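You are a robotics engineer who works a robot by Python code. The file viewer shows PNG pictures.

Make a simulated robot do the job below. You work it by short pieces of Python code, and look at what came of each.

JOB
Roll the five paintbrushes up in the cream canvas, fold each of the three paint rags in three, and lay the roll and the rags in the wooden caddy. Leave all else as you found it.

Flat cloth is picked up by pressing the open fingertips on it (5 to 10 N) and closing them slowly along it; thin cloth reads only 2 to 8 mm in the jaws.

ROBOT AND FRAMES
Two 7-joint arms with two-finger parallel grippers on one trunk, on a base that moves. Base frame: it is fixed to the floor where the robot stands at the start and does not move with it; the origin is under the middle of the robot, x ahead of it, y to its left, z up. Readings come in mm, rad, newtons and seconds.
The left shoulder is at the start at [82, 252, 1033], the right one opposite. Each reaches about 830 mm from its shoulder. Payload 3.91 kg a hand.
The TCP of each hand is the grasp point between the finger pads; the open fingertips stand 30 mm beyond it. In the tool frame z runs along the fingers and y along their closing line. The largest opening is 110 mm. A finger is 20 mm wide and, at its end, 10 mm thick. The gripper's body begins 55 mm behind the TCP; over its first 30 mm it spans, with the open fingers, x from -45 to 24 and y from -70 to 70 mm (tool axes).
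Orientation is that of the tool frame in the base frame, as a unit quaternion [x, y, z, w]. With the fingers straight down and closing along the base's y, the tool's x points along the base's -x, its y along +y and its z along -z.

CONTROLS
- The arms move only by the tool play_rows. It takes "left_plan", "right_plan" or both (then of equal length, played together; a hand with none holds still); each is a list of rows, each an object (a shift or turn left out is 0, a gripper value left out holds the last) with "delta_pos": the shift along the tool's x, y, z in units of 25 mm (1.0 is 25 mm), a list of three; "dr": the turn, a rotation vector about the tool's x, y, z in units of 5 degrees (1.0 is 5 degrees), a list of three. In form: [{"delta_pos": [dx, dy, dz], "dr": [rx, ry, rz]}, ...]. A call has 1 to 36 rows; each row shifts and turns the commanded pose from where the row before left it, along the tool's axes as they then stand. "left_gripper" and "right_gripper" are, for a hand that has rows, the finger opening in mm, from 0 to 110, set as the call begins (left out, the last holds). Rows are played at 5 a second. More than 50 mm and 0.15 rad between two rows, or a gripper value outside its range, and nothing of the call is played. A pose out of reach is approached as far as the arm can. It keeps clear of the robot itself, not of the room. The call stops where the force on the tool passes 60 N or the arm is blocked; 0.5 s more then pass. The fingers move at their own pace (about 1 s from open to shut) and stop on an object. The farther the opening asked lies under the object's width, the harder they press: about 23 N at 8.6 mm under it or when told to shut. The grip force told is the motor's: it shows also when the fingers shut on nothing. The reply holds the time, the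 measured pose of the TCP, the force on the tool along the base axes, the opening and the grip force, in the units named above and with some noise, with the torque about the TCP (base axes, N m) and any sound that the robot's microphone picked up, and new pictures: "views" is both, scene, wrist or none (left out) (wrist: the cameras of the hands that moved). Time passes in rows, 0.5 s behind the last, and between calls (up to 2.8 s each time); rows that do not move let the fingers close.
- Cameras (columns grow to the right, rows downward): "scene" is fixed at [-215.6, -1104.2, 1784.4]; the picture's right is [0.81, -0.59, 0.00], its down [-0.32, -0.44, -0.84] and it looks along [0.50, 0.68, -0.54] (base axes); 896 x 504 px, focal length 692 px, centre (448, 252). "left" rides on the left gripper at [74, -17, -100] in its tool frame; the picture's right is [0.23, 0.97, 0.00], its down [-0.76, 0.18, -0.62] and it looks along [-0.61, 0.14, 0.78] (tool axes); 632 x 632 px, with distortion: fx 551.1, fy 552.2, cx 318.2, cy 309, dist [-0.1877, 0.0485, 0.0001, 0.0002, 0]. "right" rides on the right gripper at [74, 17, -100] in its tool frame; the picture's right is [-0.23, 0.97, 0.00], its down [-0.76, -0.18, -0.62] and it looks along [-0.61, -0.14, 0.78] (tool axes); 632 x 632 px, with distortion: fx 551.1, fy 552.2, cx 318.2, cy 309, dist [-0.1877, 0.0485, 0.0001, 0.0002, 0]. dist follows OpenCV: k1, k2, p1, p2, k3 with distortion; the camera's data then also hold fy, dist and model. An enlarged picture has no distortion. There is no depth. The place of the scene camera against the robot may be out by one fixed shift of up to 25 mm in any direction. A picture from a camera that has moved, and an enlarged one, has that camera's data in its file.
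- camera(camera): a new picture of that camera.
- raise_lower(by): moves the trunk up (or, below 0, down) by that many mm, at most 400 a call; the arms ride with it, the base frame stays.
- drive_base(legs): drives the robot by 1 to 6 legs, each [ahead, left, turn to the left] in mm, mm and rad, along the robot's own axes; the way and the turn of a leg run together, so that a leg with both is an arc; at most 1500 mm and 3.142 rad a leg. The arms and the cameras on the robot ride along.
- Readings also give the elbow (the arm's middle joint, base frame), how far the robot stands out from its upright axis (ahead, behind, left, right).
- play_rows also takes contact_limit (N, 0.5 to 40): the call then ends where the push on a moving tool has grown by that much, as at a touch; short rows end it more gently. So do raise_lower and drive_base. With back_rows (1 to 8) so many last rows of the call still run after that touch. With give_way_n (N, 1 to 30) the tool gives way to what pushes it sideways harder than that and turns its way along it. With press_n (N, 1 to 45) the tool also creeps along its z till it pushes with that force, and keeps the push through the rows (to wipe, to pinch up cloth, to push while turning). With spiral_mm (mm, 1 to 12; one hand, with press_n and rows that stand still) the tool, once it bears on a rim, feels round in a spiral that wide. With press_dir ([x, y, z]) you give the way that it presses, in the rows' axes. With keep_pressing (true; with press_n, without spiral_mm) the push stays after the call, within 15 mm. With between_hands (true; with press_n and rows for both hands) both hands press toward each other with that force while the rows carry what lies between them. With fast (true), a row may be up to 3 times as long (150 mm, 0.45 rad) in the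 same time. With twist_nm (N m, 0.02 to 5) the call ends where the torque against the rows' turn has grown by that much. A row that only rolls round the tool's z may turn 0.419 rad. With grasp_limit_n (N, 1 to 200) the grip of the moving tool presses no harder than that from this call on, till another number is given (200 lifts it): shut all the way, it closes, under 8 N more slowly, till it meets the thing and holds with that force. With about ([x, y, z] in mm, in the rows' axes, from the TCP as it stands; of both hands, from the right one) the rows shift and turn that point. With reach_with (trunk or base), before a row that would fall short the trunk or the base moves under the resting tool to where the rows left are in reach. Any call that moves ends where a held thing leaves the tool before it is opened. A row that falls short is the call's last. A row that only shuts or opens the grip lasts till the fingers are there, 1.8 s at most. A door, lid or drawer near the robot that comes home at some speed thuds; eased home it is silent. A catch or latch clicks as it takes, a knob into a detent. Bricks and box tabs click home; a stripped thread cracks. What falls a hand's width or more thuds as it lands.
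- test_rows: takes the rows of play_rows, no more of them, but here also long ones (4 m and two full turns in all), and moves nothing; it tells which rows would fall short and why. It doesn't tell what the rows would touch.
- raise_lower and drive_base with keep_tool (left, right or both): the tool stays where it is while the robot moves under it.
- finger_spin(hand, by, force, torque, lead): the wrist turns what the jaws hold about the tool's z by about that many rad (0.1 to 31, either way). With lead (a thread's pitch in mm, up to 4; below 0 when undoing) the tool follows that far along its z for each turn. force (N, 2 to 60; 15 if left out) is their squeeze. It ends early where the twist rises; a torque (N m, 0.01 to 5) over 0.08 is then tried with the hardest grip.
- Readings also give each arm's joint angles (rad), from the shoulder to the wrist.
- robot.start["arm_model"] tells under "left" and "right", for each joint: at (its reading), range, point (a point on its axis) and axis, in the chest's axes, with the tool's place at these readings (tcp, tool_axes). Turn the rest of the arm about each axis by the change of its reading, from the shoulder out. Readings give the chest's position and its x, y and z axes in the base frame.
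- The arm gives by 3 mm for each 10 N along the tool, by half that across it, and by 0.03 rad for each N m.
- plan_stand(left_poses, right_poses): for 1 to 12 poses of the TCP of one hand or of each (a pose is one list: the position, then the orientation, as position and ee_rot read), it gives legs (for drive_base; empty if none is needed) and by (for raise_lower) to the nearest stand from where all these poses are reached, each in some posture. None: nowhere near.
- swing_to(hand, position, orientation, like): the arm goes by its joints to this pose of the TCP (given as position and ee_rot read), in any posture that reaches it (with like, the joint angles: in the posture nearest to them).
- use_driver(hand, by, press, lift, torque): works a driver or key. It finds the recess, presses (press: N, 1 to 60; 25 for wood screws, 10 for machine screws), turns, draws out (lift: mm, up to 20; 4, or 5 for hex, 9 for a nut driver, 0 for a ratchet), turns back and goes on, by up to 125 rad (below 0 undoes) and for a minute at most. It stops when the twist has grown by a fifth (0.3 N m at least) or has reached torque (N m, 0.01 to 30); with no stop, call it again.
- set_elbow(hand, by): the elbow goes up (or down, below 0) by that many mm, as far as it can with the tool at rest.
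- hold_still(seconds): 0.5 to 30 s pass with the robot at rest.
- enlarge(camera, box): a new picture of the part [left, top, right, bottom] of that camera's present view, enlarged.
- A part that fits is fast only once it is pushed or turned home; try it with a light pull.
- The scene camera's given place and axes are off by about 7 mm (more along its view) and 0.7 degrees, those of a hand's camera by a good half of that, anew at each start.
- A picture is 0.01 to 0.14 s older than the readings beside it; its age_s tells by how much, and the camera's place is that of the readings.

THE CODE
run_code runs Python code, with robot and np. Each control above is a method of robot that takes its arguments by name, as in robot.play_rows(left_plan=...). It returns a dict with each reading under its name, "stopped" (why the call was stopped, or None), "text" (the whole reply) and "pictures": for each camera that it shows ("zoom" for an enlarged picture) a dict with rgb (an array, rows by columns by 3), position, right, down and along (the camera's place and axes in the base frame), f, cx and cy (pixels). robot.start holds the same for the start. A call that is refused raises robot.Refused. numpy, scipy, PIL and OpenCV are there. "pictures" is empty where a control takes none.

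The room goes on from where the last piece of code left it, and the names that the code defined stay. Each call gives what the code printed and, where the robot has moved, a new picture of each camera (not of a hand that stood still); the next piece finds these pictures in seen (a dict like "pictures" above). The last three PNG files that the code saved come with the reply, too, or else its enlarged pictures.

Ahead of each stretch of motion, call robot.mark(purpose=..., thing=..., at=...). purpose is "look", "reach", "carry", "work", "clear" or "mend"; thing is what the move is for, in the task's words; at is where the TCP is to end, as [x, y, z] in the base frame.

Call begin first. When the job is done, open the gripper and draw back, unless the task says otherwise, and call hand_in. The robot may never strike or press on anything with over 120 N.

Request:
begin()

```text
The code runs in /workdir/runs/start0.
clock: 0.0
left_position: [470.0, 171.2, 1064.2]
left_ee_rot: [0.0, 1.0, 0.003, 0.001]
left_ft_force: [0.0, 0.0, 0.0]
left_moment: [0.0, 0.0, 0.0]
left_grip_width: 110.2
left_gripper_force: 0.1
left_joint angles: [2.426, 0.621, -1.23, 1.763, -1.243, 2.004, -1.892]
left_elbow: [355.9, 423.1, 1116.8]
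right_position: [450.1, -252.4, 981.3]
right_ee_rot: [-0.003, 1.0, 0.001, 0.003]
right_ft_force: [0.0, 0.0, 0.0]
right_moment: [0.0, 0.0, 0.0]
right_grip_width: 110.2
right_gripper_force: 0.1
right_joint angles: [2.103, 0.885, -1.047, 2.016, -1.393, 2.012, -1.988]
right_elbow: [313.0, -492.7, 1034.0]
trunk travel left (down, up): [-294.0, 220.0]
robot x, y, heading: [-2.6, 2.5, -0.003]
stands out: [520.0, 320.0, 500.0, 570.0]
chest position: [65.0, 0.1, 1044.3]
chest axes: [[0.8298, 0.0, -0.5581], [0.0, 1.0, 0.0], [0.5581, 0.0, 0.8298]]
at 0 s; pictures: scene, right, left
```

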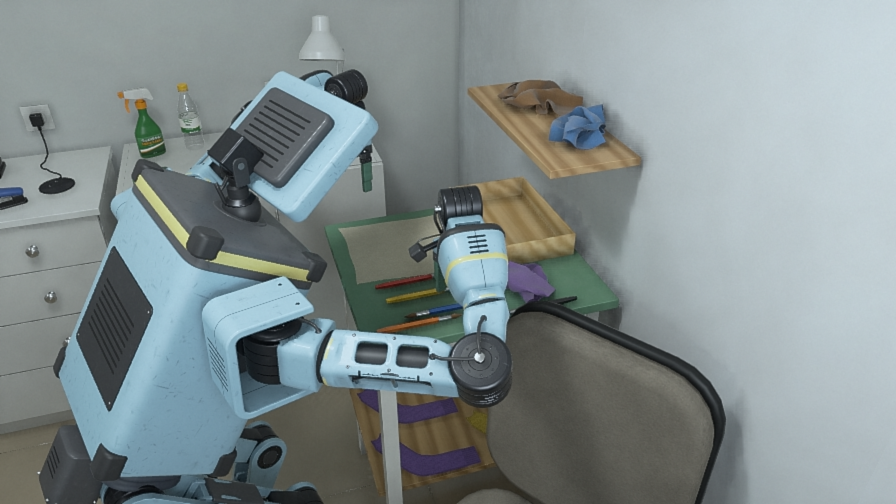

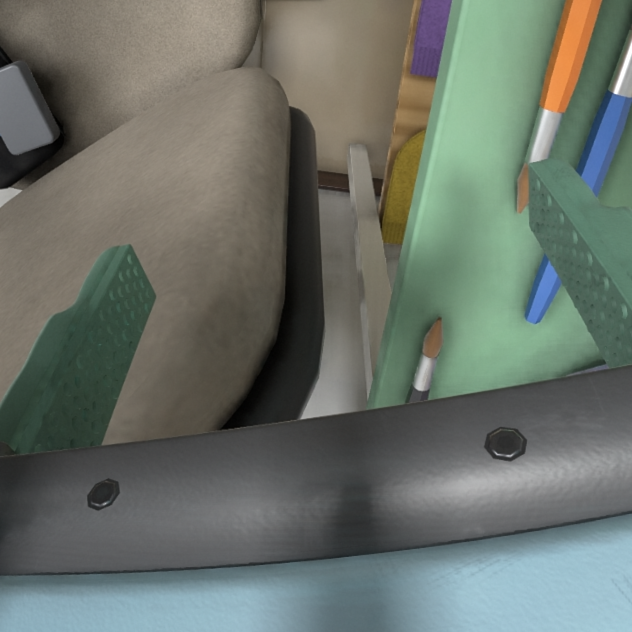

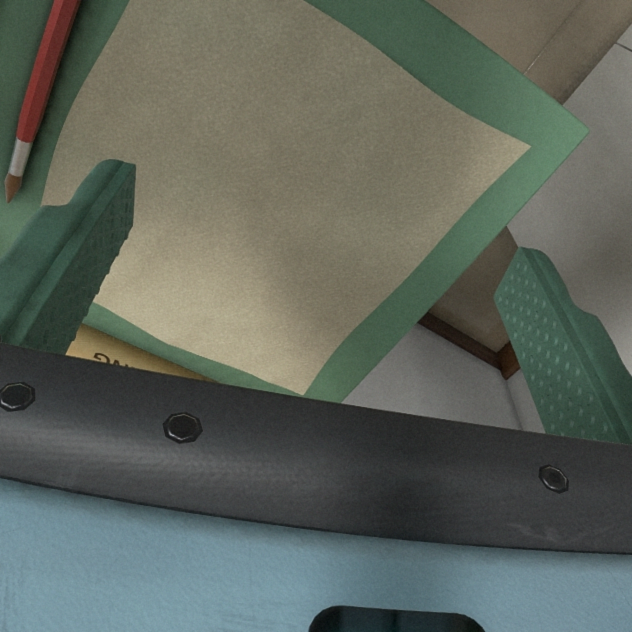

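```python
import numpy as np, cv2, json
from PIL import Image
print(robot.start.keys())
for k,v in robot.start['pictures'].items():
    print(k,{a:b for a,b in v.items() if a!='rgb'})
print(robot.start['arm_model'])
a=robot.enlarge(camera='scene',box=[310,160,640,346])
Image.fromarray(a['pictures']['zoom']['rgb']).save('z1.png')
print({k:v for k,v in a['pictures']['zoom'].items() if k!='rgb'}, a['pictures']['zoom']['rgb'].shape)
b=robot.enlarge(camera='scene',box=[450,60,670,184])
Image.fromarray(b['pictures']['zoom']['rgb']).save('z2.png')
c=robot.enlarge(camera='scene',box=[310,320,640,504])
Image.fromarray(c['pictures']['zoom']['rgb']).save('z3.png')
```

```text
dict_keys(['stopped', 'text', 'clock', 'left_position', 'left_ee_rot', 'left_ft_force', 'left_moment', 'left_grip_width', 'left_gripper_force', 'left_joint angles', 'left_elbow', 'right_position', 'right_ee_rot', 'right_ft_force', 'right_moment', 'right_grip_width', 'right_gripper_force', 'right_joint angles', 'right_elbow', 'trunk travel left (down, up)', 'robot x, y, heading', 'stands out', 'chest position', 'chest axes', 'pictures', 'arm_model'])
scene {'position': array([ -215.6, -1104.2,  1784.4]), 'right': array([ 0.8084, -0.5887,  0.    ]), 'down': array([-0.318 , -0.4367, -0.8416]), 'along': array([ 0.4954,  0.6803, -0.5402]), 'f': 692.4, 'cx': 448.0, 'cy': 252.0, 'age_s': 0.055}
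right {'position': array([ 376.1, -235.5, 1080.6]), 'right': array([0.2205, 0.9754, 0.002 ]), 'down': array([ 0.7596, -0.173 ,  0.627 ]), 'along': array([ 0.6119, -0.1366, -0.779 ]), 'f': 551.1, 'cx': 318.2, 'cy': 309.0, 'fy': 552.2, 'dist': array([-1.877e-01,  4.850e-02,  1.000e-04,  2.000e-04,  0.000e+00]), 'model': 'radial', 'age_s': 0.04}
left {'position': array([ 395.2,  154.3, 1164.4]), 'right': array([-0.2275,  0.9738,  0.0037]), 'down': array([0.7601, 0.1752, 0.6258]), 'along': array([ 0.6087,  0.1451, -0.78  ]), 'f': 551.1, 'cx': 318.2, 'cy': 309.0, 'fy': 552.2, 'dist': array([-1.877e-01,  4.850e-02,  1.000e-04,  2.000e-04,  0.000e+00]), 'model': 'radial', 'age_s': 0.032}
{'left': {'at': [2.42531, 0.62134, -1.22976, 1.76208, -1.24267, 2.00434, -1.89176], 'range': [[-1.15192, 2.96706], [-0.40143, 2.56563], [-2.56563, 2.56563], [0.03491, 2.51327], [-2.86234, 2.86234], [-2.00713, 2.00713], [-3.00197, 3.00197]], 'point': [[20.0, 182.0, 0.0], [20.0, 252.0, 0.0], [73.3, 310.1, 61.2], [200.9, 422.7, 223.1], [217.7, 350.7, 294.4], [218.6, 170.4, 400.0], [249.4, 170.6, 354.4]], 'axis': [[0.0, -1.0, 0.0], [-0.7542, 0.0, 0.6566], [-0.5339, -0.5821, -0.6133], [0.8386, -0.272, -0.4719], [-0.0044, 0.863, -0.5052], [0.7858, 0.3154, 0.532], [-0.5593, -0.0045, 0.8289]], 'slides': [False, False, False, False, False, False, False], 'tcp': [324.9, 171.2, 242.5], 'tool_axes': [[-0.8289, 0.0001, -0.5594], [-0.0024, 1.0, 0.0038], [0.5593, 0.0045, -0.8289]]}, 'right': {'at': [2.10242, 0.88541, -1.04685, 2.01655, -1.39277, 2.01306, -1.98741], 'range': [[-1.15192, 2.96706], [-0.40143, 2.56563], [-2.56563, 2.56563], [0.03491, 2.51327], [-2.86234, 2.86234], [-2.00713, 2.00713], [-3.00197, 3.00197]], 'point': [[20.0, -182.0, 0.0], [20.0, -252.0, 0.0], [74.5, -329.3, 32.0], [211.3, -493.2, 129.9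], [235.9, -425.6, 203.4], [247.9, -252.6, 319.8], [278.8, -252.5, 274.3]], 'axis': [[0.0, -1.0, 0.0], [0.5069, 0.0, -0.862], [0.5456, -0.7741, 0.3209], [-0.7728, -0.3167, 0.5501], [0.0573, 0.8283, 0.5573], [-0.759, 0.3988, -0.5148], [0.5617, 0.0012, -0.8273]], 'slides': [False, False, False, False, False, False, False], 'tcp': [354.6, -252.4, 162.6], 'tool_axes': [[-0.8273, -0.0065, -0.5617], [-0.0061, 1.0, -0.0027], [0.5617, 0.0012, -0.8273]]}}
{'position': array([ -215.6, -1104.2,  1784.4]), 'right': array([ 0.8084, -0.5887,  0.    ]), 'down': array([-0.318 , -0.4367, -0.8416]), 'along': array([ 0.4954,  0.6803, -0.5402]), 'f': 1876.1, 'cx': 374.8, 'cy': 249.3, 'age_s': 0.055} (504, 896, 3)
at 0 s; pictures: z1.png, z2.png, z3.png
```

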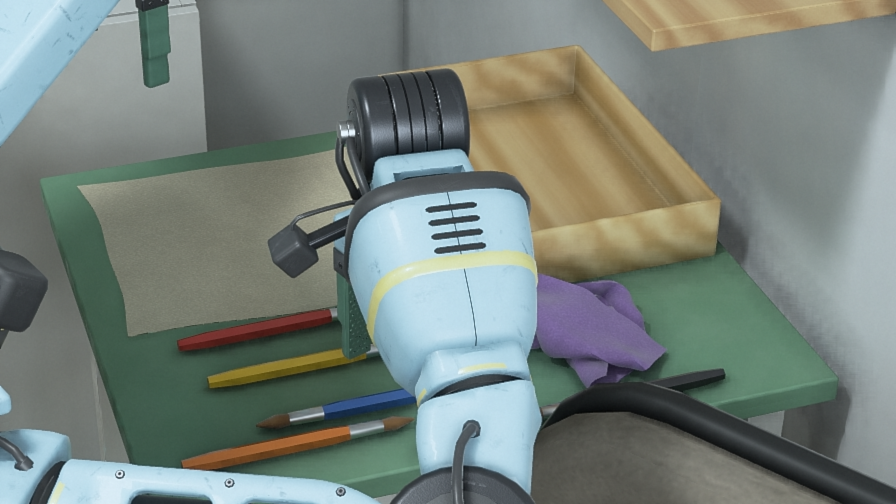

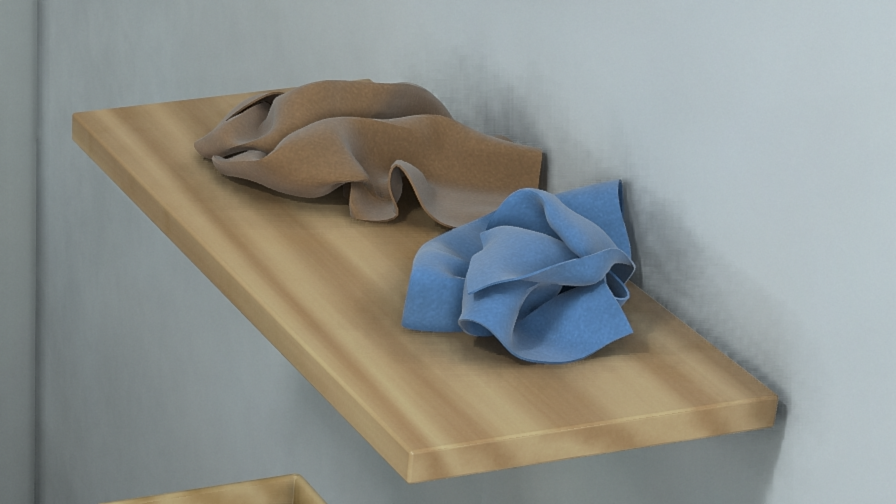

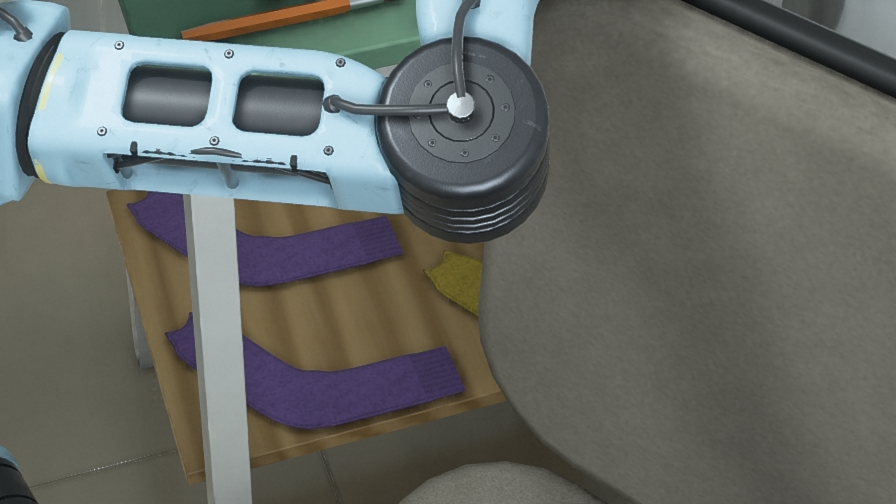

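```python
from scipy.spatial.transform import Rotation as R
def ray(cam,u,v):
    if 'dist' in cam and cam.get('dist') is not None:
        K=np.array([[cam['f'],0,cam['cx']],[0,cam.get('fy',cam['f']),cam['cy']],[0,0,1]])
        x,y=cv2.undistortPointsIter(np.array([[[u,v]]],float),K,np.array(cam['dist'],float),None,None,(cv2.TERM_CRITERIA_COUNT|cv2.TERM_CRITERIA_EPS,100,1e-9))[0,0]
    else:
        x=(u-cam['cx'])/cam['f'];y=(v-cam['cy'])/cam.get('fy',cam['f'])
    d=np.array(cam['along'])+x*np.array(cam['right'])+y*np.array(cam['down'])
    return np.array(cam['position'],float),d/np.linalg.norm(d)
def onz(cam,u,v,z):
    o,d=ray(cam,u,v);return o+d*(z-o[2])/d[2]
def tri(*obs):
    A=np.zeros((3,3));b=np.zeros(3);rs=[]
    for cam,u,v in obs:
        o,d=ray(cam,u,v);M=np.eye(3)-np.outer(d,d);A+=M;b+=M@o;rs.append((o,M))
    p=np.linalg.solve(A,b)
    return p.round(1),[round(float(np.linalg.norm(M@(p-o))),1) for o,M in rs]
def proj(cam,P):
    P=np.atleast_2d(np.array(P,float))-np.array(cam['position'])
    x=P@cam['right'];y=P@cam['down'];z=P@cam['along']
    x=x/z;y=y/z
    if cam.get('dist') is not None:
        k1,k2,p1,p2,k3=cam['dist'];r2=x*x+y*y;s=1+k1*r2+k2*r2*r2
        x,y=x*s+2*p1*x*y+p2*(r2+2*x*x),y*s+p1*(r2+2*y*y)+2*p2*x*y
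    return np.stack([cam['cx']+cam['f']*x,cam['cy']+cam.get('fy',cam['f'])*y],-1)
S0=robot.start['pictures'];Z1=a['pictures']['zoom'];Z2=b['pictures']['zoom'];Z3=c['pictures']['zoom']
print('table corner',tri((Z1,41,180),(S0['left'],589,129)))
print('canvas corner',tri((Z1,78,186),(S0['left'],531,147)))
print('orange tip',tri((Z1,415,420),(S0['right'],520,212)))
print('orange ferrule',tri((Z1,349,431),(S0['right'],552,111)))
print('red ferrule',tri((Z1,331,315),(S0['left'],23,142)))
L=robot.enlarge(camera='left',box=[0,0,632,632])['pictures']['zoom'];Image.fromarray(L['rgb']).save('l.png')
Rr=robot.enlarge(camera='right',box=[316,0,632,420])['pictures']['zoom'];Image.fromarray(Rr['rgb']).save('r.png')
```

```text
table corner (array([452.7, 341.2, 861.8]), [11.7, 11.7])
canvas corner (array([472.7, 306.9, 866.2]), [10.1, 10.1])
orange tip (array([ 504.1, -173.5,  871. ]), [2.6, 2.6])
orange ferrule (array([ 456.1, -157.9,  872.7]), [6.4, 6.4])
red ferrule (array([547.6,   5.6, 853.8]), [2.3, 2.3])
at 0 s; pictures: l.png, r.png
```

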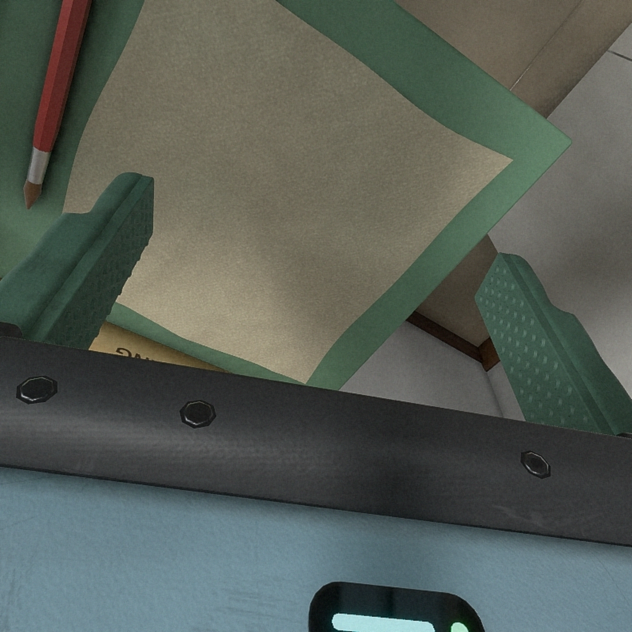

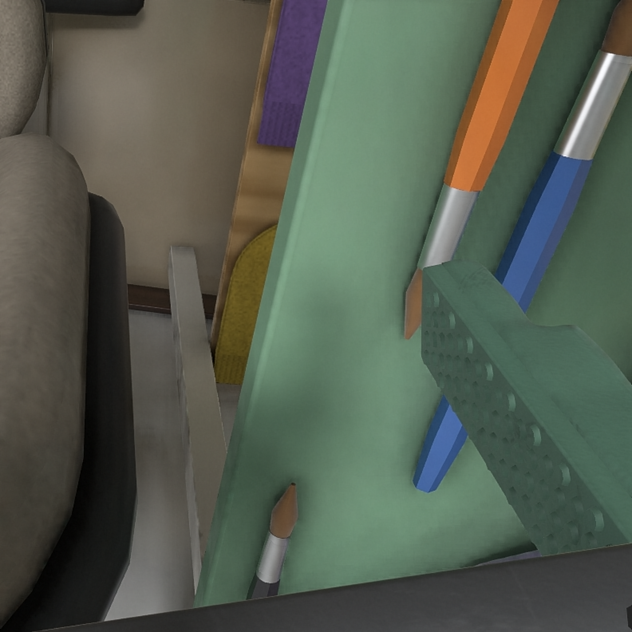

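```python
def ortho(cam,z,x0,x1,y0,y1,s=1.0,grid=50,org=(0,0),ang=0):
    # picture: up = +x, left = +y
    xs=np.arange(x1,x0,-1/s);ys=np.arange(y1,y0,-1/s)
    X,Y=np.meshgrid(xs,ys,indexing='ij')
    ca,sa=np.cos(ang),np.sin(ang)
    P=np.stack([org[0]+ca*X-sa*Y,org[1]+sa*X+ca*Y,np.full(X.shape,z)],-1).reshape(-1,3)
    uv=proj(cam,P)
    Q=P-cam['position'];zz=Q@cam['along'];r=np.hypot(Q@cam['right'],Q@cam['down'])/np.maximum(zz,1e-6)
    uv[(zz<=0)|(r>1.2)]=-10
    uv=uv.reshape(X.shape+(2,)).astype(np.float32)
    im=cv2.remap(np.ascontiguousarray(cam['rgb']),uv[...,0],uv[...,1],cv2.INTER_CUBIC)
    if grid:
        ov=im.copy()
        for x in range(int(np.ceil(x0/grid))*grid,int(x1)+1,grid):
            r=int((x1-x)*s);cv2.line(ov,(0,r),(im.shape[1],r),(255,255,255),1)
        for y in range(int(np.ceil(y0/grid))*grid,int(y1)+1,grid):
            c=int((y1-y)*s);cv2.line(ov,(c,0),(c,im.shape[0]),(255,255,255),1)
        im=cv2.addWeighted(im,0.75,ov,0.25,0)
        for x in range(int(np.ceil(x0/grid))*grid,int(x1)+1,grid):
            r=int((x1-x)*s);cv2.putText(im,str(x),(2,r-2),0,0.4,(255,255,0),1)
        for y in range(int(np.ceil(y0/grid))*grid,int(y1)+1,grid):
            c=int((y1-y)*s);cv2.putText(im,str(y),(c+2,12),0,0.4,(255,255,0),1)
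    return im
def save(im,n): Image.fromarray(im).save(n)
save(ortho(Z1,855,200,1100,-500,450,1.0),'o1.png')
save(ortho(S0['left'],855,200,1100,-500,450,1.0),'o2.png')
save(ortho(S0['right'],855,200,1100,-500,450,1.0),'o3.png')
```

```text
at 0 s; pictures: o1.png, o2.png, o3.png
```

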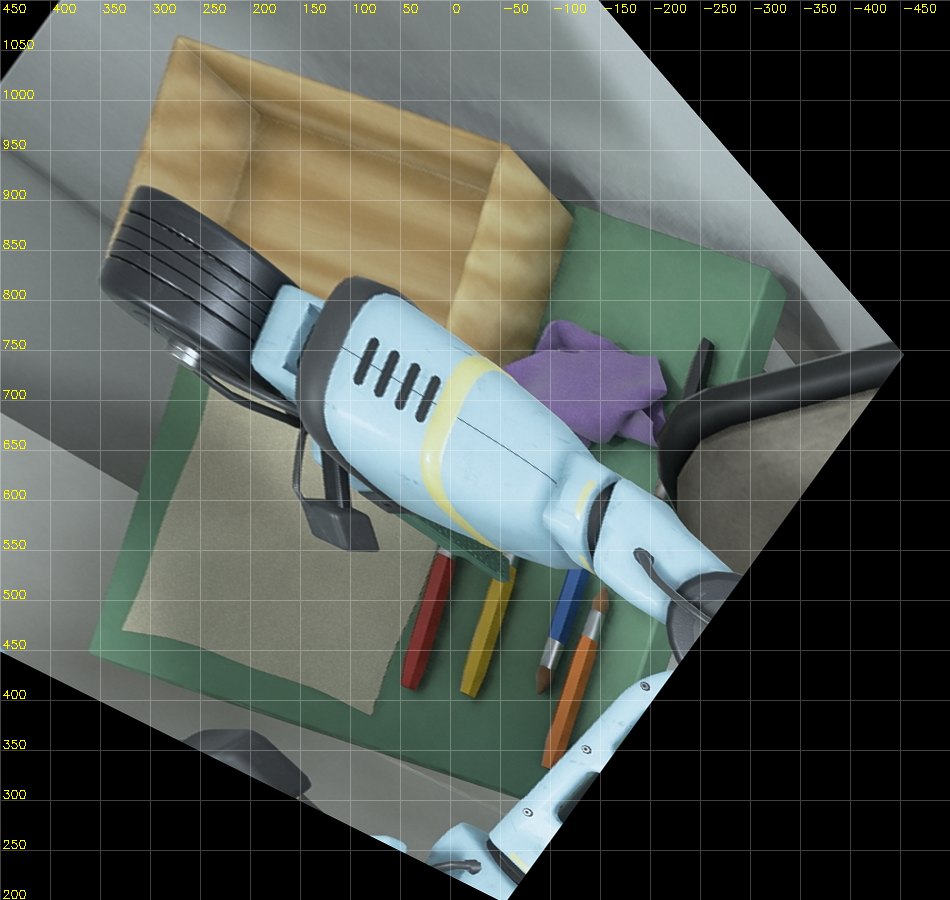

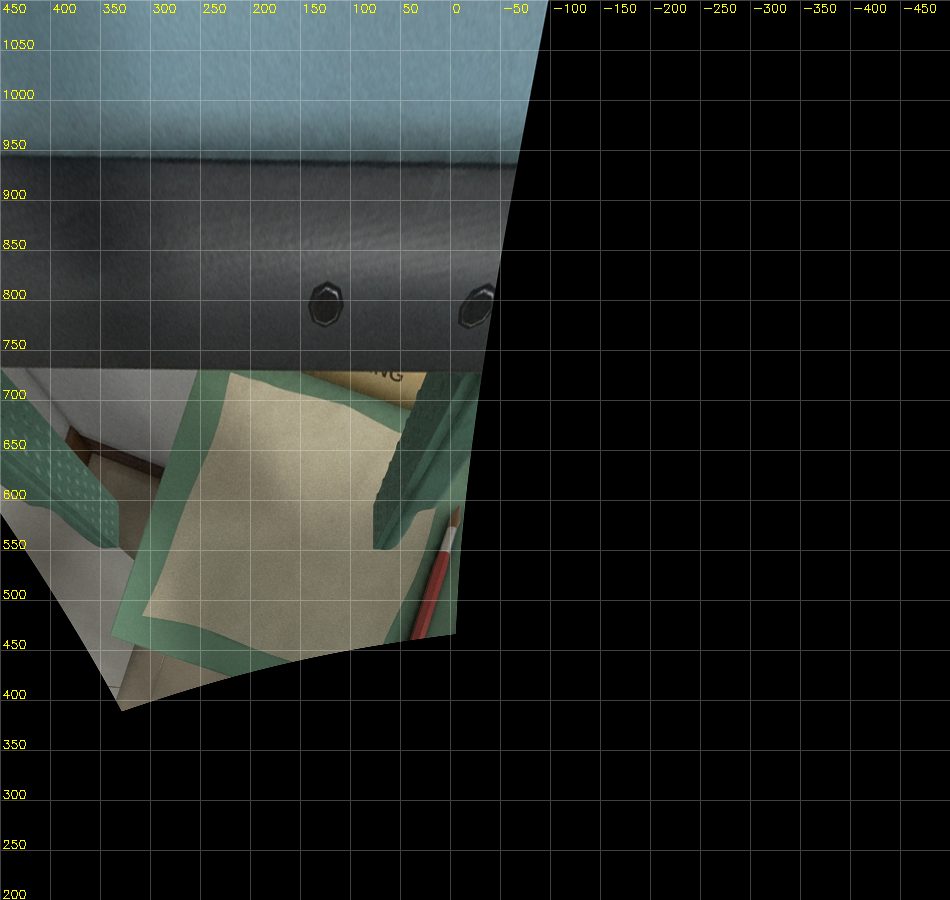

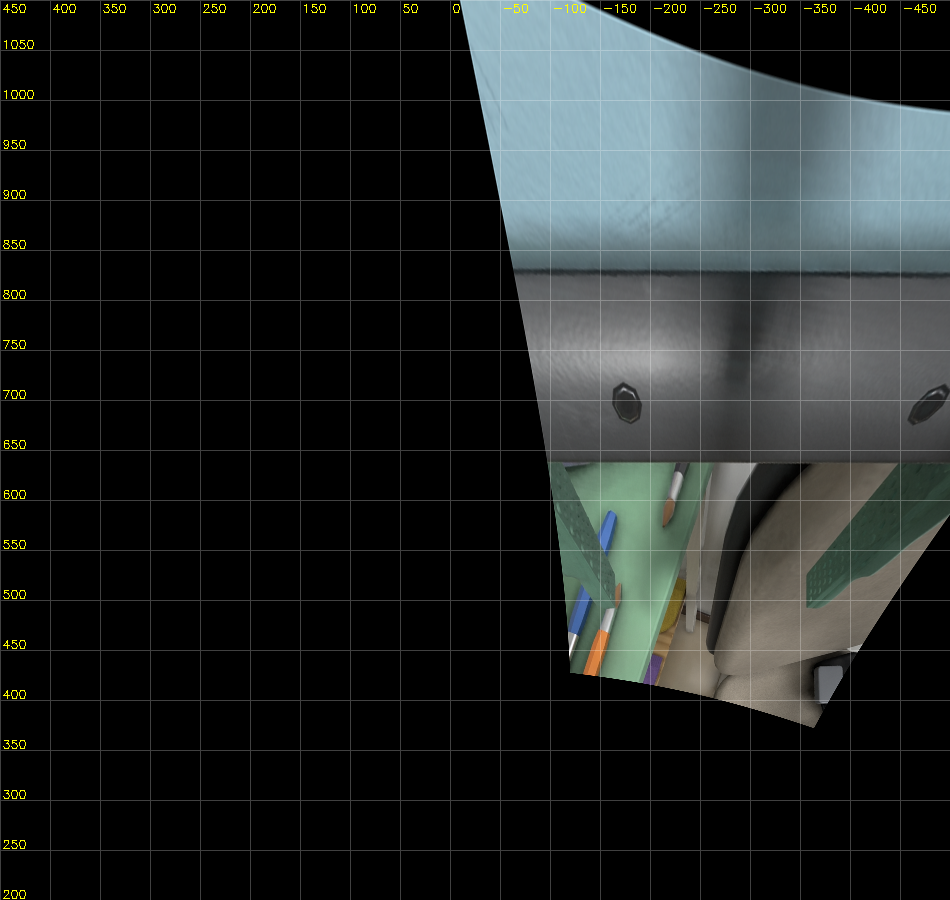

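```python
p1=onz(S0['left'],589,129,855);p2=onz(S0['left'],345,402,855);print('left edge',np.degrees(np.arctan2(*(p2-p1)[1::-1])))
p1=onz(S0['right'],462,0,855);p2=onz(S0['right'],378,408,855);print('right edge',np.degrees(np.arctan2(*(p2-p1)[1::-1])),p1,p2)
p1=onz(Z1,41,180,855);p2=onz(Z1,133,459,855);print('near edge',np.degrees(np.arctan2(*(p2-p1)[1::-1])))
PH=np.radians(-18.3)
RT=R.from_euler('z',PH).as_matrix()
def T2B(p): return RT@np.array(p,float)
def B2T(p): return RT.T@np.array(p,float)
np.set_printoptions(suppress=True,precision=1,linewidth=160)
for n,(u,v) in dict(nl=(41,180),fr=(836,378),cad_fr_bot=(717,255),can_nl=(78,186),can_nr=(128,336)).items(): print(n,B2T(onz(Z1,u,v,855)))
def ona(cam,u,v,a):
    o,d=ray(cam,u,v);o=B2T(o);d=B2T(d);return o+d*(a-o[0])/d[0]
def onb(cam,u,v,b):
    o,d=ray(cam,u,v);o=B2T(o);d=B2T(d);return o+d*(b-o[1])/d[1]
cb=B2T(onz(Z1,717,255,855)); print('caddy top',onb(Z1,720,200,cb[1]))
for aw in (880,900,920):
    s=ona(Z2,779,400,aw);print(aw,s,B2T(onz(Z2,410,453,s[2])),B2T(onz(Z2,72,113,s[2])))
# chair rim: epipolar candidates
for uv in [(295,108),(316,200),(322,330),(300,415)]:
    o,d=ray(S0['right'],*uv)
    print(uv,[(B2T(o+d*t).round(),proj(S0['scene'],o+d*t)[0].round()) for t in (250,350,450,550)])
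```

```text
left edge -17.461270641711337
right edge -17.16559460427558 [ 418.01444    -188.19879332  855.        ] [ 638.27524379 -256.23599092  855.        ]
near edge -108.44219126569637
nl [312.5 480.8 855. ]
fr [887.4 -41.8 855. ]
cad_fr_bot [878.2 158.4 855. ]
can_nl [344.7 458.5 855. ]
can_nr [340.8 196.5 855. ]
caddy top [874.8 158.4 914.3]
880 [ 880.   -52.2 1207.1] [ 686.5  -50.8 1207.1] [ 688.9  434.7 1207.1]
900 [ 900.   -23.4 1191.4] [ 701.2  -21.9 1191.4] [ 703.7  476.8 1191.4]
920 [ 920.     5.4 1175.8] [ 716.     7.  1175.8] [ 718.5  518.8 1175.8]
(295, 108) [(array([ 510., -107.,  843.]), array([469., 356.])), (array([ 542., -108.,  749.]), array([483., 387.])), (array([ 574., -109.,  654.]), array([495., 416.])), (array([ 605., -110.,  559.]), array([506., 443.]))]
(316, 200) [(array([546., -95., 859.]), array([484., 343.])), (array([592., -91., 770.]), array([502., 369.])), (array([638., -86., 682.]), array([519., 393.])), (array([685., -82., 593.]), array([534., 416.]))]
(322, 330) [(array([594., -87., 892.]), array([505., 324.])), (array([659., -80., 816.]), array([530., 344.])), (array([725., -73., 741.]), array([554., 362.])), (array([790., -66., 666.]), array([575., 378.]))]
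(300, 415) [(array([622., -95., 919.]), array([519., 313.])), (array([698., -90., 855.]), array([550., 329.])), (array([774., -86., 790.]), array([579., 344.])), (array([850., -82., 726.]), array([605., 358.]))]
at 0 s; pictures: none, as the robot has not moved
```

```python
for n,bx in dict(z1=[400,250,850,504],z2=[0,250,450,504],z3=[380,0,780,300]).items():
    q=robot.enlarge(camera='scene',box=bx)['pictures']['zoom'];save(q['rgb'],n+'.png')
```

```text
at 0 s; pictures: z1.png, z2.png, z3.png
```

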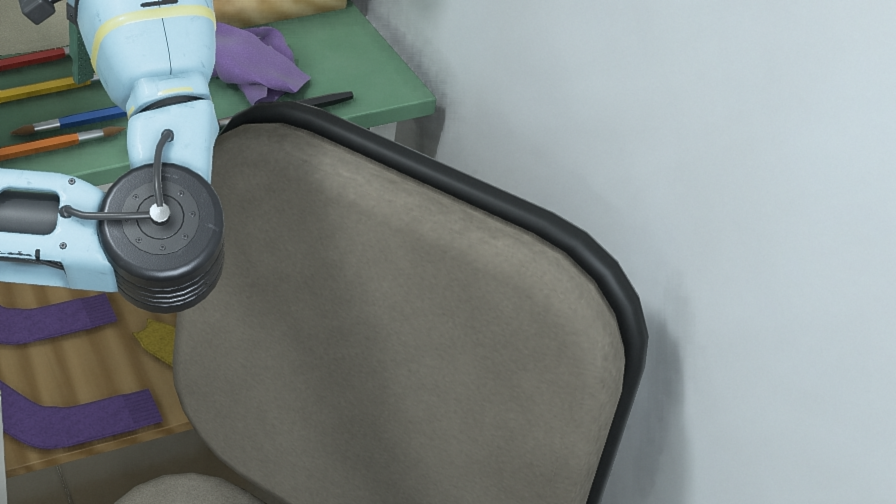

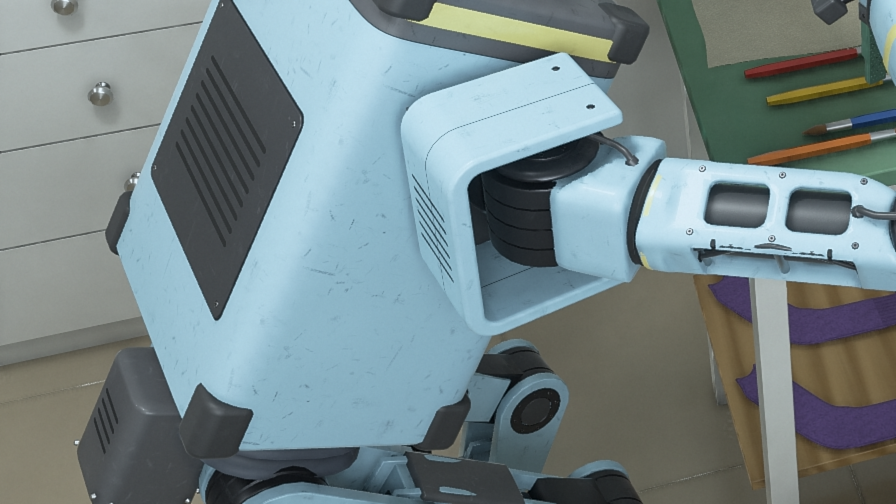

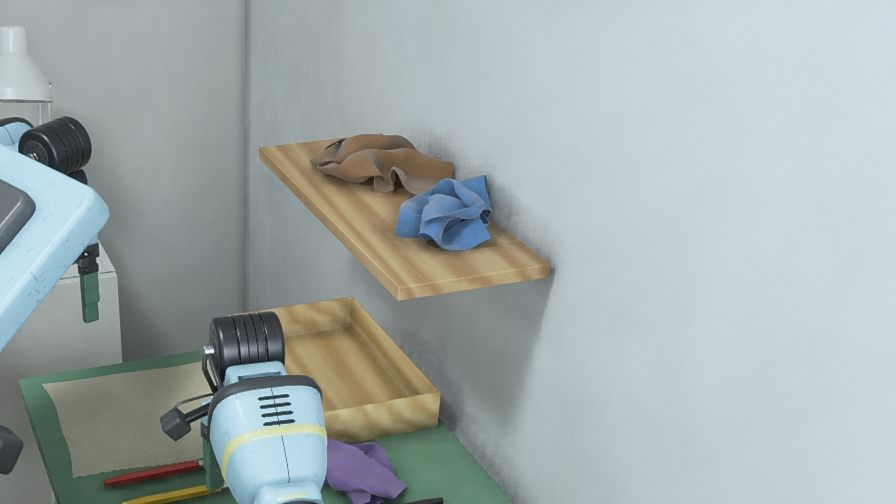

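```python
def ori(yaw=0,tilt=0,tdir=0):
    # table-frame orientation. yaw: deg about vertical (0: closing along b, camera on robot side). tilt: fingers lean toward heading tdir
    R0=R.from_quat([0,1,0,0])
    Rz=R.from_euler('z',yaw,degrees=True)
    ax=np.array([np.sin(np.radians(tdir)),-np.cos(np.radians(tdir)),0])
    Rt=R.from_rotvec(ax*np.radians(tilt))
    return R.from_matrix(RT)*Rt*Rz*R0
def pose(p,o): return list(map(float,T2B(p)))+list(map(float,o.as_quat()))
print(B2T(ori(0,30,0).as_matrix()[:,2])*100)
def tryps(l,r):
    try:
        kw={}
        if l: kw['left_poses']=l
        if r: kw['right_poses']=r
        q=robot.plan_stand(**kw);print(q['text'])
    except Exception as e: print('ERR',e)
tryps([pose((800,320,890),ori())],None)
tryps([pose((880,320,890),ori())],None)
tryps(None,[pose((750,320,890),ori())])
tryps([pose((600,450,890),ori(90)),pose((360,150,890),ori(90)),pose((780,320,900),ori(0,30,0)),pose((790,300,1230),ori(0,60,0))],
      [pose((600,250,890),ori(90)),pose((360,250,890),ori(90)),pose((720,-10,890),ori(0,10,0)),pose((790,100,1230),ori(0,60,0))])
for z in (750,850,950): print('cabinet',B2T(onz(S0['scene'],383,160,z)),B2T(onz(S0['scene'],130,185,z)))
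for n,(u,v,z) in dict(red0=(178,347,863),red1=(331,315,863),y0=(209,383,863),y1=(365,353,863),bl_tip=(257,425,863),or0=(183,464,863),or_tip=(415,420,863),bk0=(725,373,863)).items(): print(n,B2T(onz(Z1,u,v,z)))
for n,(u,v,z) in dict(or_tip=(520,212,863),or_f=(552,111,863),bl0=(532,321,863),bl_f=(620,96,863),bk_tip=(440,318,863),bk_f=(421,390,863)).items(): print(n,B2T(onz(S0['right'],u,v,z)))
for n,(u,v,z) in dict(red_tip=(8,203,863),red_f=(23,142,863),red_=(68,0,863),can_nl=(531,147,857),can_fl=(305,394,857),tab=(589,129,855)).items(): print(n,B2T(onz(S0['left'],u,v,z)))
```

```text
[ 50.   -0.  -86.6]
legs: [[150.0, 150.0, 0.0], [0.0, 0.0, -1.047]]
by: 0.0
legs: [[150.0, 150.0, 0.0], [0.0, 0.0, -1.047]]
by: 0.0
legs: [[150.0, 150.0, 0.0], [0.0, 0.0, 0.524]]
by: 0.0
legs: [[150.0, 150.0, 0.0], [0.0, 0.0, -0.262]]
by: 100.0
cabinet [ 598.9 1053.4  750. ] [-229.4 1119.2  750. ]
cabinet [554.8 843.7 850. ] [-193.5  903.1  850. ]
cabinet [510.6 634.  950. ] [-157.6  687.   950. ]
red0 [375.9 156.6 863. ]
red1 [512.  162.6 863. ]
y0 [388.9  99.4 863. ]
y1 [523.1 100.4 863. ]
bl_tip [412.2  33.7 863. ]
or0 [345.4   4.  863. ]
or_tip [533.6   1.5 863. ]
bk0 [797.3 -17.  863. ]
or_tip [540.   -1.8 863. ]
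or_f [491.9  -2.2 863. ]
bl0 [602.6  25.9 863. ]
bl_f [480.7  25.5 863. ]
bk_tip [605.2 -24.6 863. ]
bk_f [659.7 -22.6 863. ]
red_tip [561.7 181.2 863. ]
red_f [515.1 179.9 863. ]
red_ [424.8 179.5 863. ]
can_nl [363.7 444.5 857. ]
can_fl [618.3 437.5 857. ]
tab [334.4 468.2 855. ]
at 0 s; pictures: scene
```

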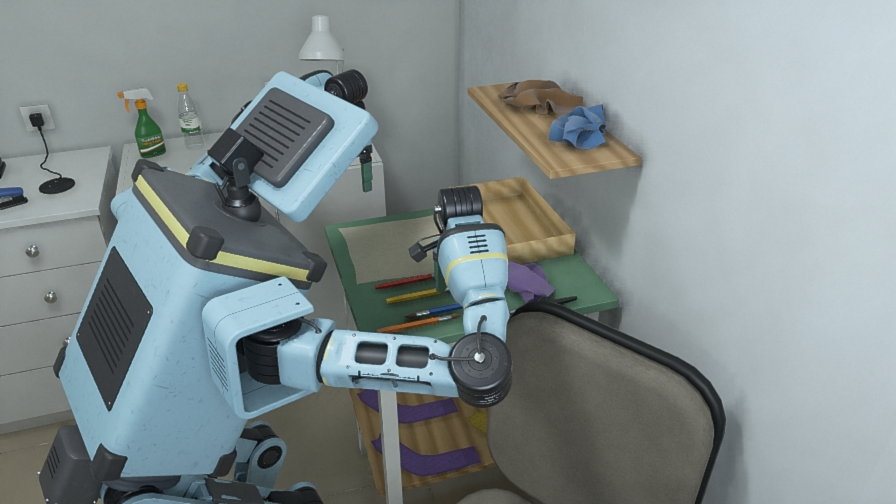

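```python
tryps([pose((1100,320,1000),ori())],None)
tryps([pose((1000,320,1000),ori())],None)
Za=robot.enlarge(camera='scene',box=[315,140,475,230])['pictures']['zoom'];save(Za['rgb'],'z1.png')
Zb=robot.enlarge(camera='scene',box=[340,255,500,345])['pictures']['zoom'];save(Zb['rgb'],'z2.png')
st=robot.start
for h in ('left','right'):
    Rm=R.from_quat(st[h+'_ee_rot']).as_matrix();p=np.array(st[h+'_position'])
    for s in (1,-1):
        for x in (-10,10):
            q=p+Rm@np.array([x,s*65,30]);print(h,s,x,q,proj(Za if h=='left' else Zb,q),proj(S0[h],p+Rm@np.array([x,s*55,30])))
```

```text
legs: None
by: None
legs: None
by: None
left 1 -10 [ 480.1  236.4 1034.6] [[215.5 217.4]] [[485.3 295.3]]
left 1 10 [ 460.1  236.4 1034.6] [[174.4 230. ]] [[513.1 240.2]]
left -1 -10 [ 480.1  106.4 1033.8] [[374.5 336. ]] [[113.6 222.9]]
left -1 10 [ 460.1  106.4 1033.8] [[332.1 350. ]] [[115.2 156.8]]
right 1 -10 [ 459.9 -187.3  951.5] [[622.1 219.3]] [[520.5 221.8]]
right 1 10 [ 439.9 -187.4  951.4] [[577.6 239. ]] [[518.6 154.9]]
right -1 -10 [ 460.7 -317.3  951.2] [[849.8 401.6]] [[146.1 294. ]]
right -1 10 [ 440.7 -317.4  951.1] [[804. 424.]] [[117.9 238.5]]
at 0 s; pictures: scene, z1.png, z2.png
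```

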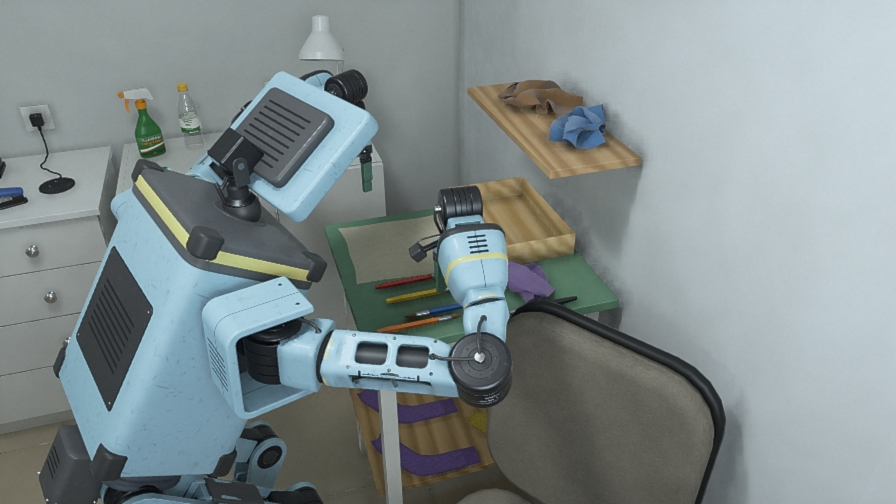

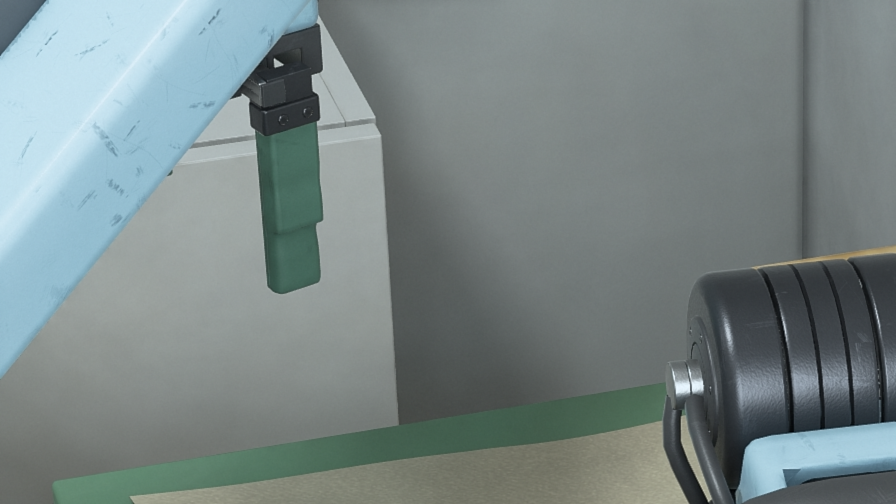

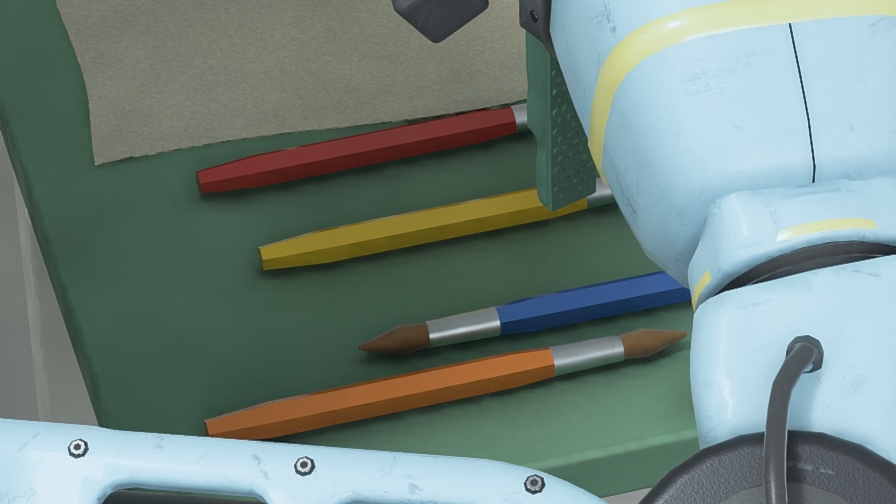

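```python
from scipy.optimize import least_squares
def adj(cam,x):
    c=dict(cam);Rm=R.from_rotvec(np.radians(x[3:6])).as_matrix()
    c['position']=np.array(cam['position'])+x[:3]
    for k in ('right','down','along'): c[k]=Rm@np.array(cam[k])
    return c
cor=[(Za,(52,483),'left',(589,129),0),(Za,(130,495),'left',(531,147),2),(Zb,(515,120),'left',(23,142),9),
     (Zb,(552,361),'right',(552,111),9),(Zb,(686,335),'right',(520,212),8),(Zb,(499,320),'right',(620,96),9)]
def tip(st,h,loc): return np.array(st[h+'_position'])+R.from_quat(st[h+'_ee_rot']).apply(loc)
fing=[(Za,(299,289),tip(st,'left',[0,-65,30])),(Zb,(575,203),tip(st,'right',[0,55,30]))]
def res(x):
    r=[];z=x[18]
    for Z,uv,h,uv2,dz in cor:
        P=onz(adj(S0[h],x[6:12] if h=='left' else x[12:18]),*uv2,z+dz)
        r+=list((proj(adj(Z,x[:6]),P)[0]-uv)/3)
    for Z,uv,P in fing: r+=list((proj(adj(Z,x[:6]),P)[0]-uv)/8)
    r+=list(x[:3]/15)+list(x[3:6]/0.5)+list(x[6:9]/3)+list(x[9:12]/0.4)+list(x[12:15]/3)+list(x[15:18]/0.4)
    return r
s=least_squares(res,np.r_[np.zeros(18),850]);print(s.x.round(2),s.cost);print(np.round(s.fun,1))
print('sd z',np.sqrt(np.linalg.inv(s.jac.T@s.jac)[18,18]))
XS=s.x[:6].copy();ZT=s.x[18]
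for n,(u,v,dz) in dict(red0=(198,183,8),red1=(515,120,8),y0=(261,258,8),y1=(588,195,8),bl_tip=(359,349,8),bl_f=(499,320,8),or0=(206,430,8),or_tip=(686,335,8),can_nr=(96,165,2)).items(): print(n,B2T(onz(adj(Zb,XS),u,v,ZT+dz)))
for n,(u,v,dz) in dict(nl=(41,180,0),fr=(836,378,0),cad_fr_bot=(717,255,0),can_nl=(78,186,2),bk0=(725,373,8)).items(): print(n,B2T(onz(adj(Z1,XS),u,v,ZT+dz)))
```

```text
[  9.3   6.1 -13.2  -0.6  -0.   -0.4  -0.8   0.5   0.9   0.1   0.1   0.1   0.1  -0.5  -1.2  -0.1   0.1  -0.  822.1] 2.9764878862244717
[ 0.1 -0.   0.1  0.3 -0.1 -0.2  0.2  0.1  0.4 -0.  -0.6 -0.2  0.6  0.7 -0.6 -0.4  0.6  0.4 -0.9 -1.1 -0.  -0.8 -0.3  0.1  0.3  0.1  0.1  0.1  0.  -0.2 -0.4
 -0.2  0.1 -0.1]
sd z 3.332397547890877
red0 [397.4 168.3 830.1]
red1 [534.7 171.7 830.1]
y0 [409.8 111.  830.1]
y1 [547.5 111.6 830.1]
bl_tip [431.9  42.8 830.1]
bl_f [488.8  43.6 830.1]
or0 [364.2  13.2 830.1]
or_tip [555.5  12.4 830.1]
can_nr [361.4 201.8 824.1]
nl [334.7 488.9 822.1]
fr [914.7 -33.1 822.1]
cad_fr_bot [905.3 167.1 822.1]
can_nl [366.6 463.4 824.1]
bk0 [823.3  -7.8 830.1]
at 0 s; pictures: none, as the robot has not moved
```

```python
ST=dict(robot.start)
def upd(q):
    global ST
    for k,v in q.items():
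        if k not in ('pictures','text'): ST[k]=v
    return q
def cur(h): return B2T(ST[h+'_position']),R.from_quat(ST[h+'_ee_rot'])
def show(q=None,hs=('left','right')):
    if q is not None and q.get('stopped'): print('STOPPED:',q['stopped'])
    for h in hs:
        p,o=cur(h);M=RT.T@o.as_matrix()
        print(h,'T',p.round(1),'z',np.round(M[:,2],2).tolist(),'x',np.round(M[:,0],2).tolist(),'F',B2T(ST[h+'_ft_force']).round(1),'w',ST[h+'_grip_width'],'gf',ST[h+'_gripper_force'],'elb',B2T(ST[h+'_elbow']).round(),'q',ST[h+'_joint angles'])
tgt=T2B((70,205,0));x0,y0,h0=robot.start['robot x, y, heading'];th=PH-h0
d=R.from_euler('z',-h0).apply([tgt[0]-x0,tgt[1]-y0,0])[:2]
V=np.array([[np.sin(th)/th,-(1-np.cos(th))/th],[(1-np.cos(th))/th,np.sin(th)/th]])
v=np.linalg.solve(V,d);print(v,th)
robot.mark(purpose='reach',thing='paintbrushes',at=[float(x) for x in T2B((520,-47,981))])
q=upd(robot.drive_base(legs=[[float(v[0]),float(v[1]),float(th)]]));print(q['text']);show(q)
```

```text
[104.8 190.2] -0.3163952531149623
clock: 2.6
left_position: [633.7, 183.8, 1064.3]
left_ee_rot: [0.158, 0.987, 0.002, 0.001]
left_ft_force: [0.1, -0.1, -0.1]
left_moment: [0.02, 0.01, 0.01]
left_grip_width: 110.2
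left_gripper_force: 0.1
left_joint angles: [2.426, 0.621, -1.23, 1.763, -1.243, 2.004, -1.892]
left_elbow: [604.1, 458.0, 1116.9]
right_position: [482.5, -212.5, 981.4]
right_ee_rot: [0.155, 0.988, 0.001, 0.002]
right_ft_force: [0.3, -0.1, 0.0]
right_moment: [0.01, 0.03, 0.01]
right_grip_width: 110.2
right_gripper_force: 0.0
right_joint angles: [2.103, 0.885, -1.047, 2.016, -1.393, 2.012, -1.988]
right_elbow: [277.0, -398.0, 1034.0]
trunk travel left (down, up): [-294.0, 220.0]
robot x, y, heading: [131.9, 163.6, -0.314]
stands out: [520.0, 320.0, 500.0, 570.0]
chest position: [195.5, 147.5, 1044.3]
chest axes: [[0.7882, -0.2589, -0.5583], [0.312, 0.9501, -0.0002], [0.5305, -0.174, 0.8296]]
left T [ 543.9  373.5 1064.3] z [0.0, 0.0, -1.0] x [-1.0, -0.0, -0.0] F [ 0.1 -0.1 -0.1] w 110.2 gf 0.1 elb [ 430.  625. 1117.] q [2.426, 0.621, -1.23, 1.763, -1.243, 2.004, -1.892]
right T [524.8 -50.3 981.4] z [0.0, 0.0, -1.0] x [-1.0, -0.01, -0.0] F [ 0.3 -0.   0. ] w 110.2 gf 0.0 elb [ 388. -291. 1034.] q [2.103, 0.885, -1.047, 2.016, -1.393, 2.012, -1.988]
at 3 s; pictures: scene, right, left
```

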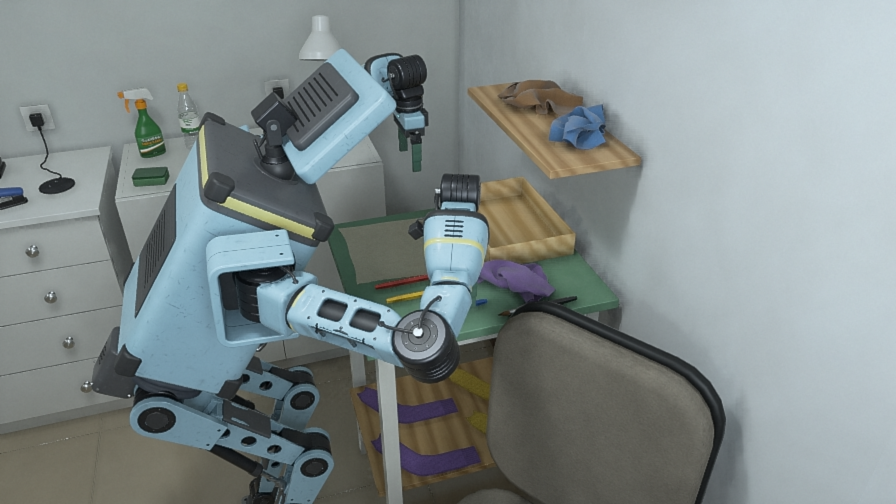

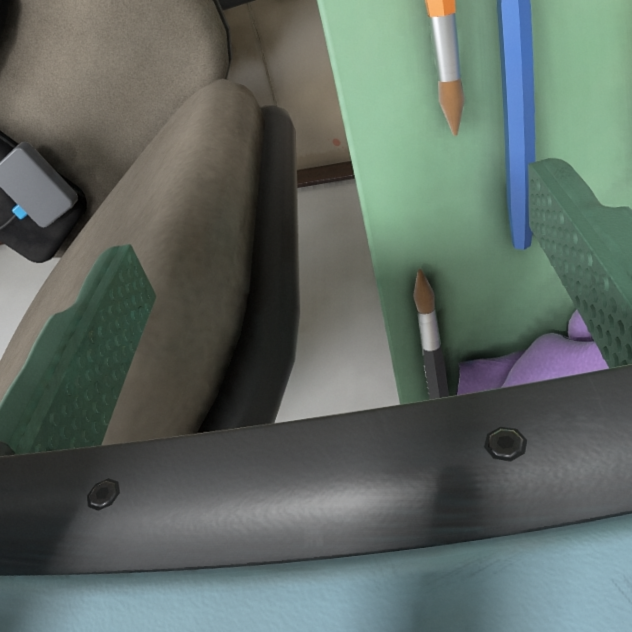

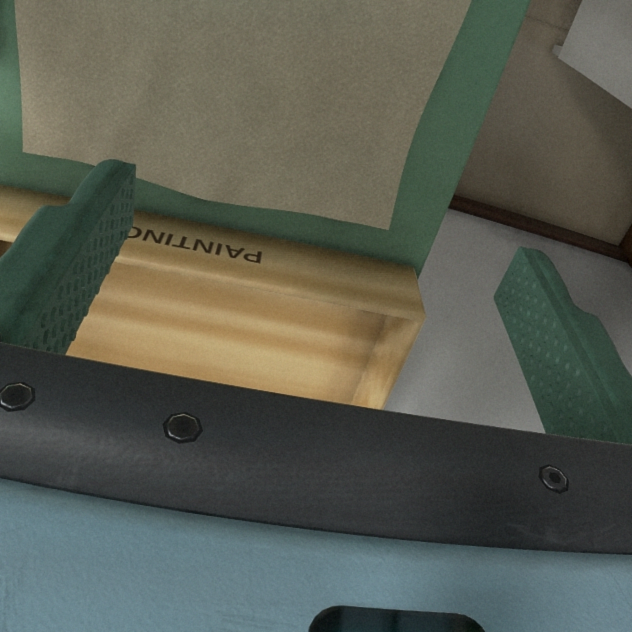

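```python
S1=dict(seen)
def orthoT(cam,z,a0,a1,b0,b1,s=1.5,grid=50): return ortho(cam,z,a0,a1,b0,b1,s,grid,(0,0),PH)
def T(cam,u,v,z): return B2T(onz(cam,u,v,z)).round(1)
def triT(*o):
    p,r=tri(*o);return B2T(p).round(1),r
print('canvas FL',triT((S0['left'],305,394),(S1['left'],389,230)))
print('or tip',triT((S0['right'],520,212),(S1['right'],456,135)))
print('bk tip',triT((S0['right'],440,318),(S1['right'],421,271)))
print('bl end',triT((S0['right'],532,321),(S1['right'],522,248)))
def zs(box,name=None):
    c=robot.enlarge(camera='scene',box=box)['pictures']['zoom']
    if name: save(c['rgb'],name)
    return adj(c,XS)
Z4=zs([315,165,635,345])
save(orthoT(Z4,824,300,950,-80,520,1.4),'o1.png')
save(orthoT(S1['left'],824,300,950,-80,520,1.4),'o2.png')
save(orthoT(S1['right'],830,300,950,-80,520,1.4),'o3.png')
```

```text
canvas FL (array([652.3, 454.6, 822.3]), [2.0, 2.0])
or tip (array([552.7,   9.1, 840.1]), [1.2, 1.2])
bk tip (array([626.2, -15.5, 838.5]), [1.1, 1.1])
bl end (array([620. ,  38.4, 842.6]), [1.1, 1.1])
at 3 s; pictures: o1.png, o2.png, o3.png
```

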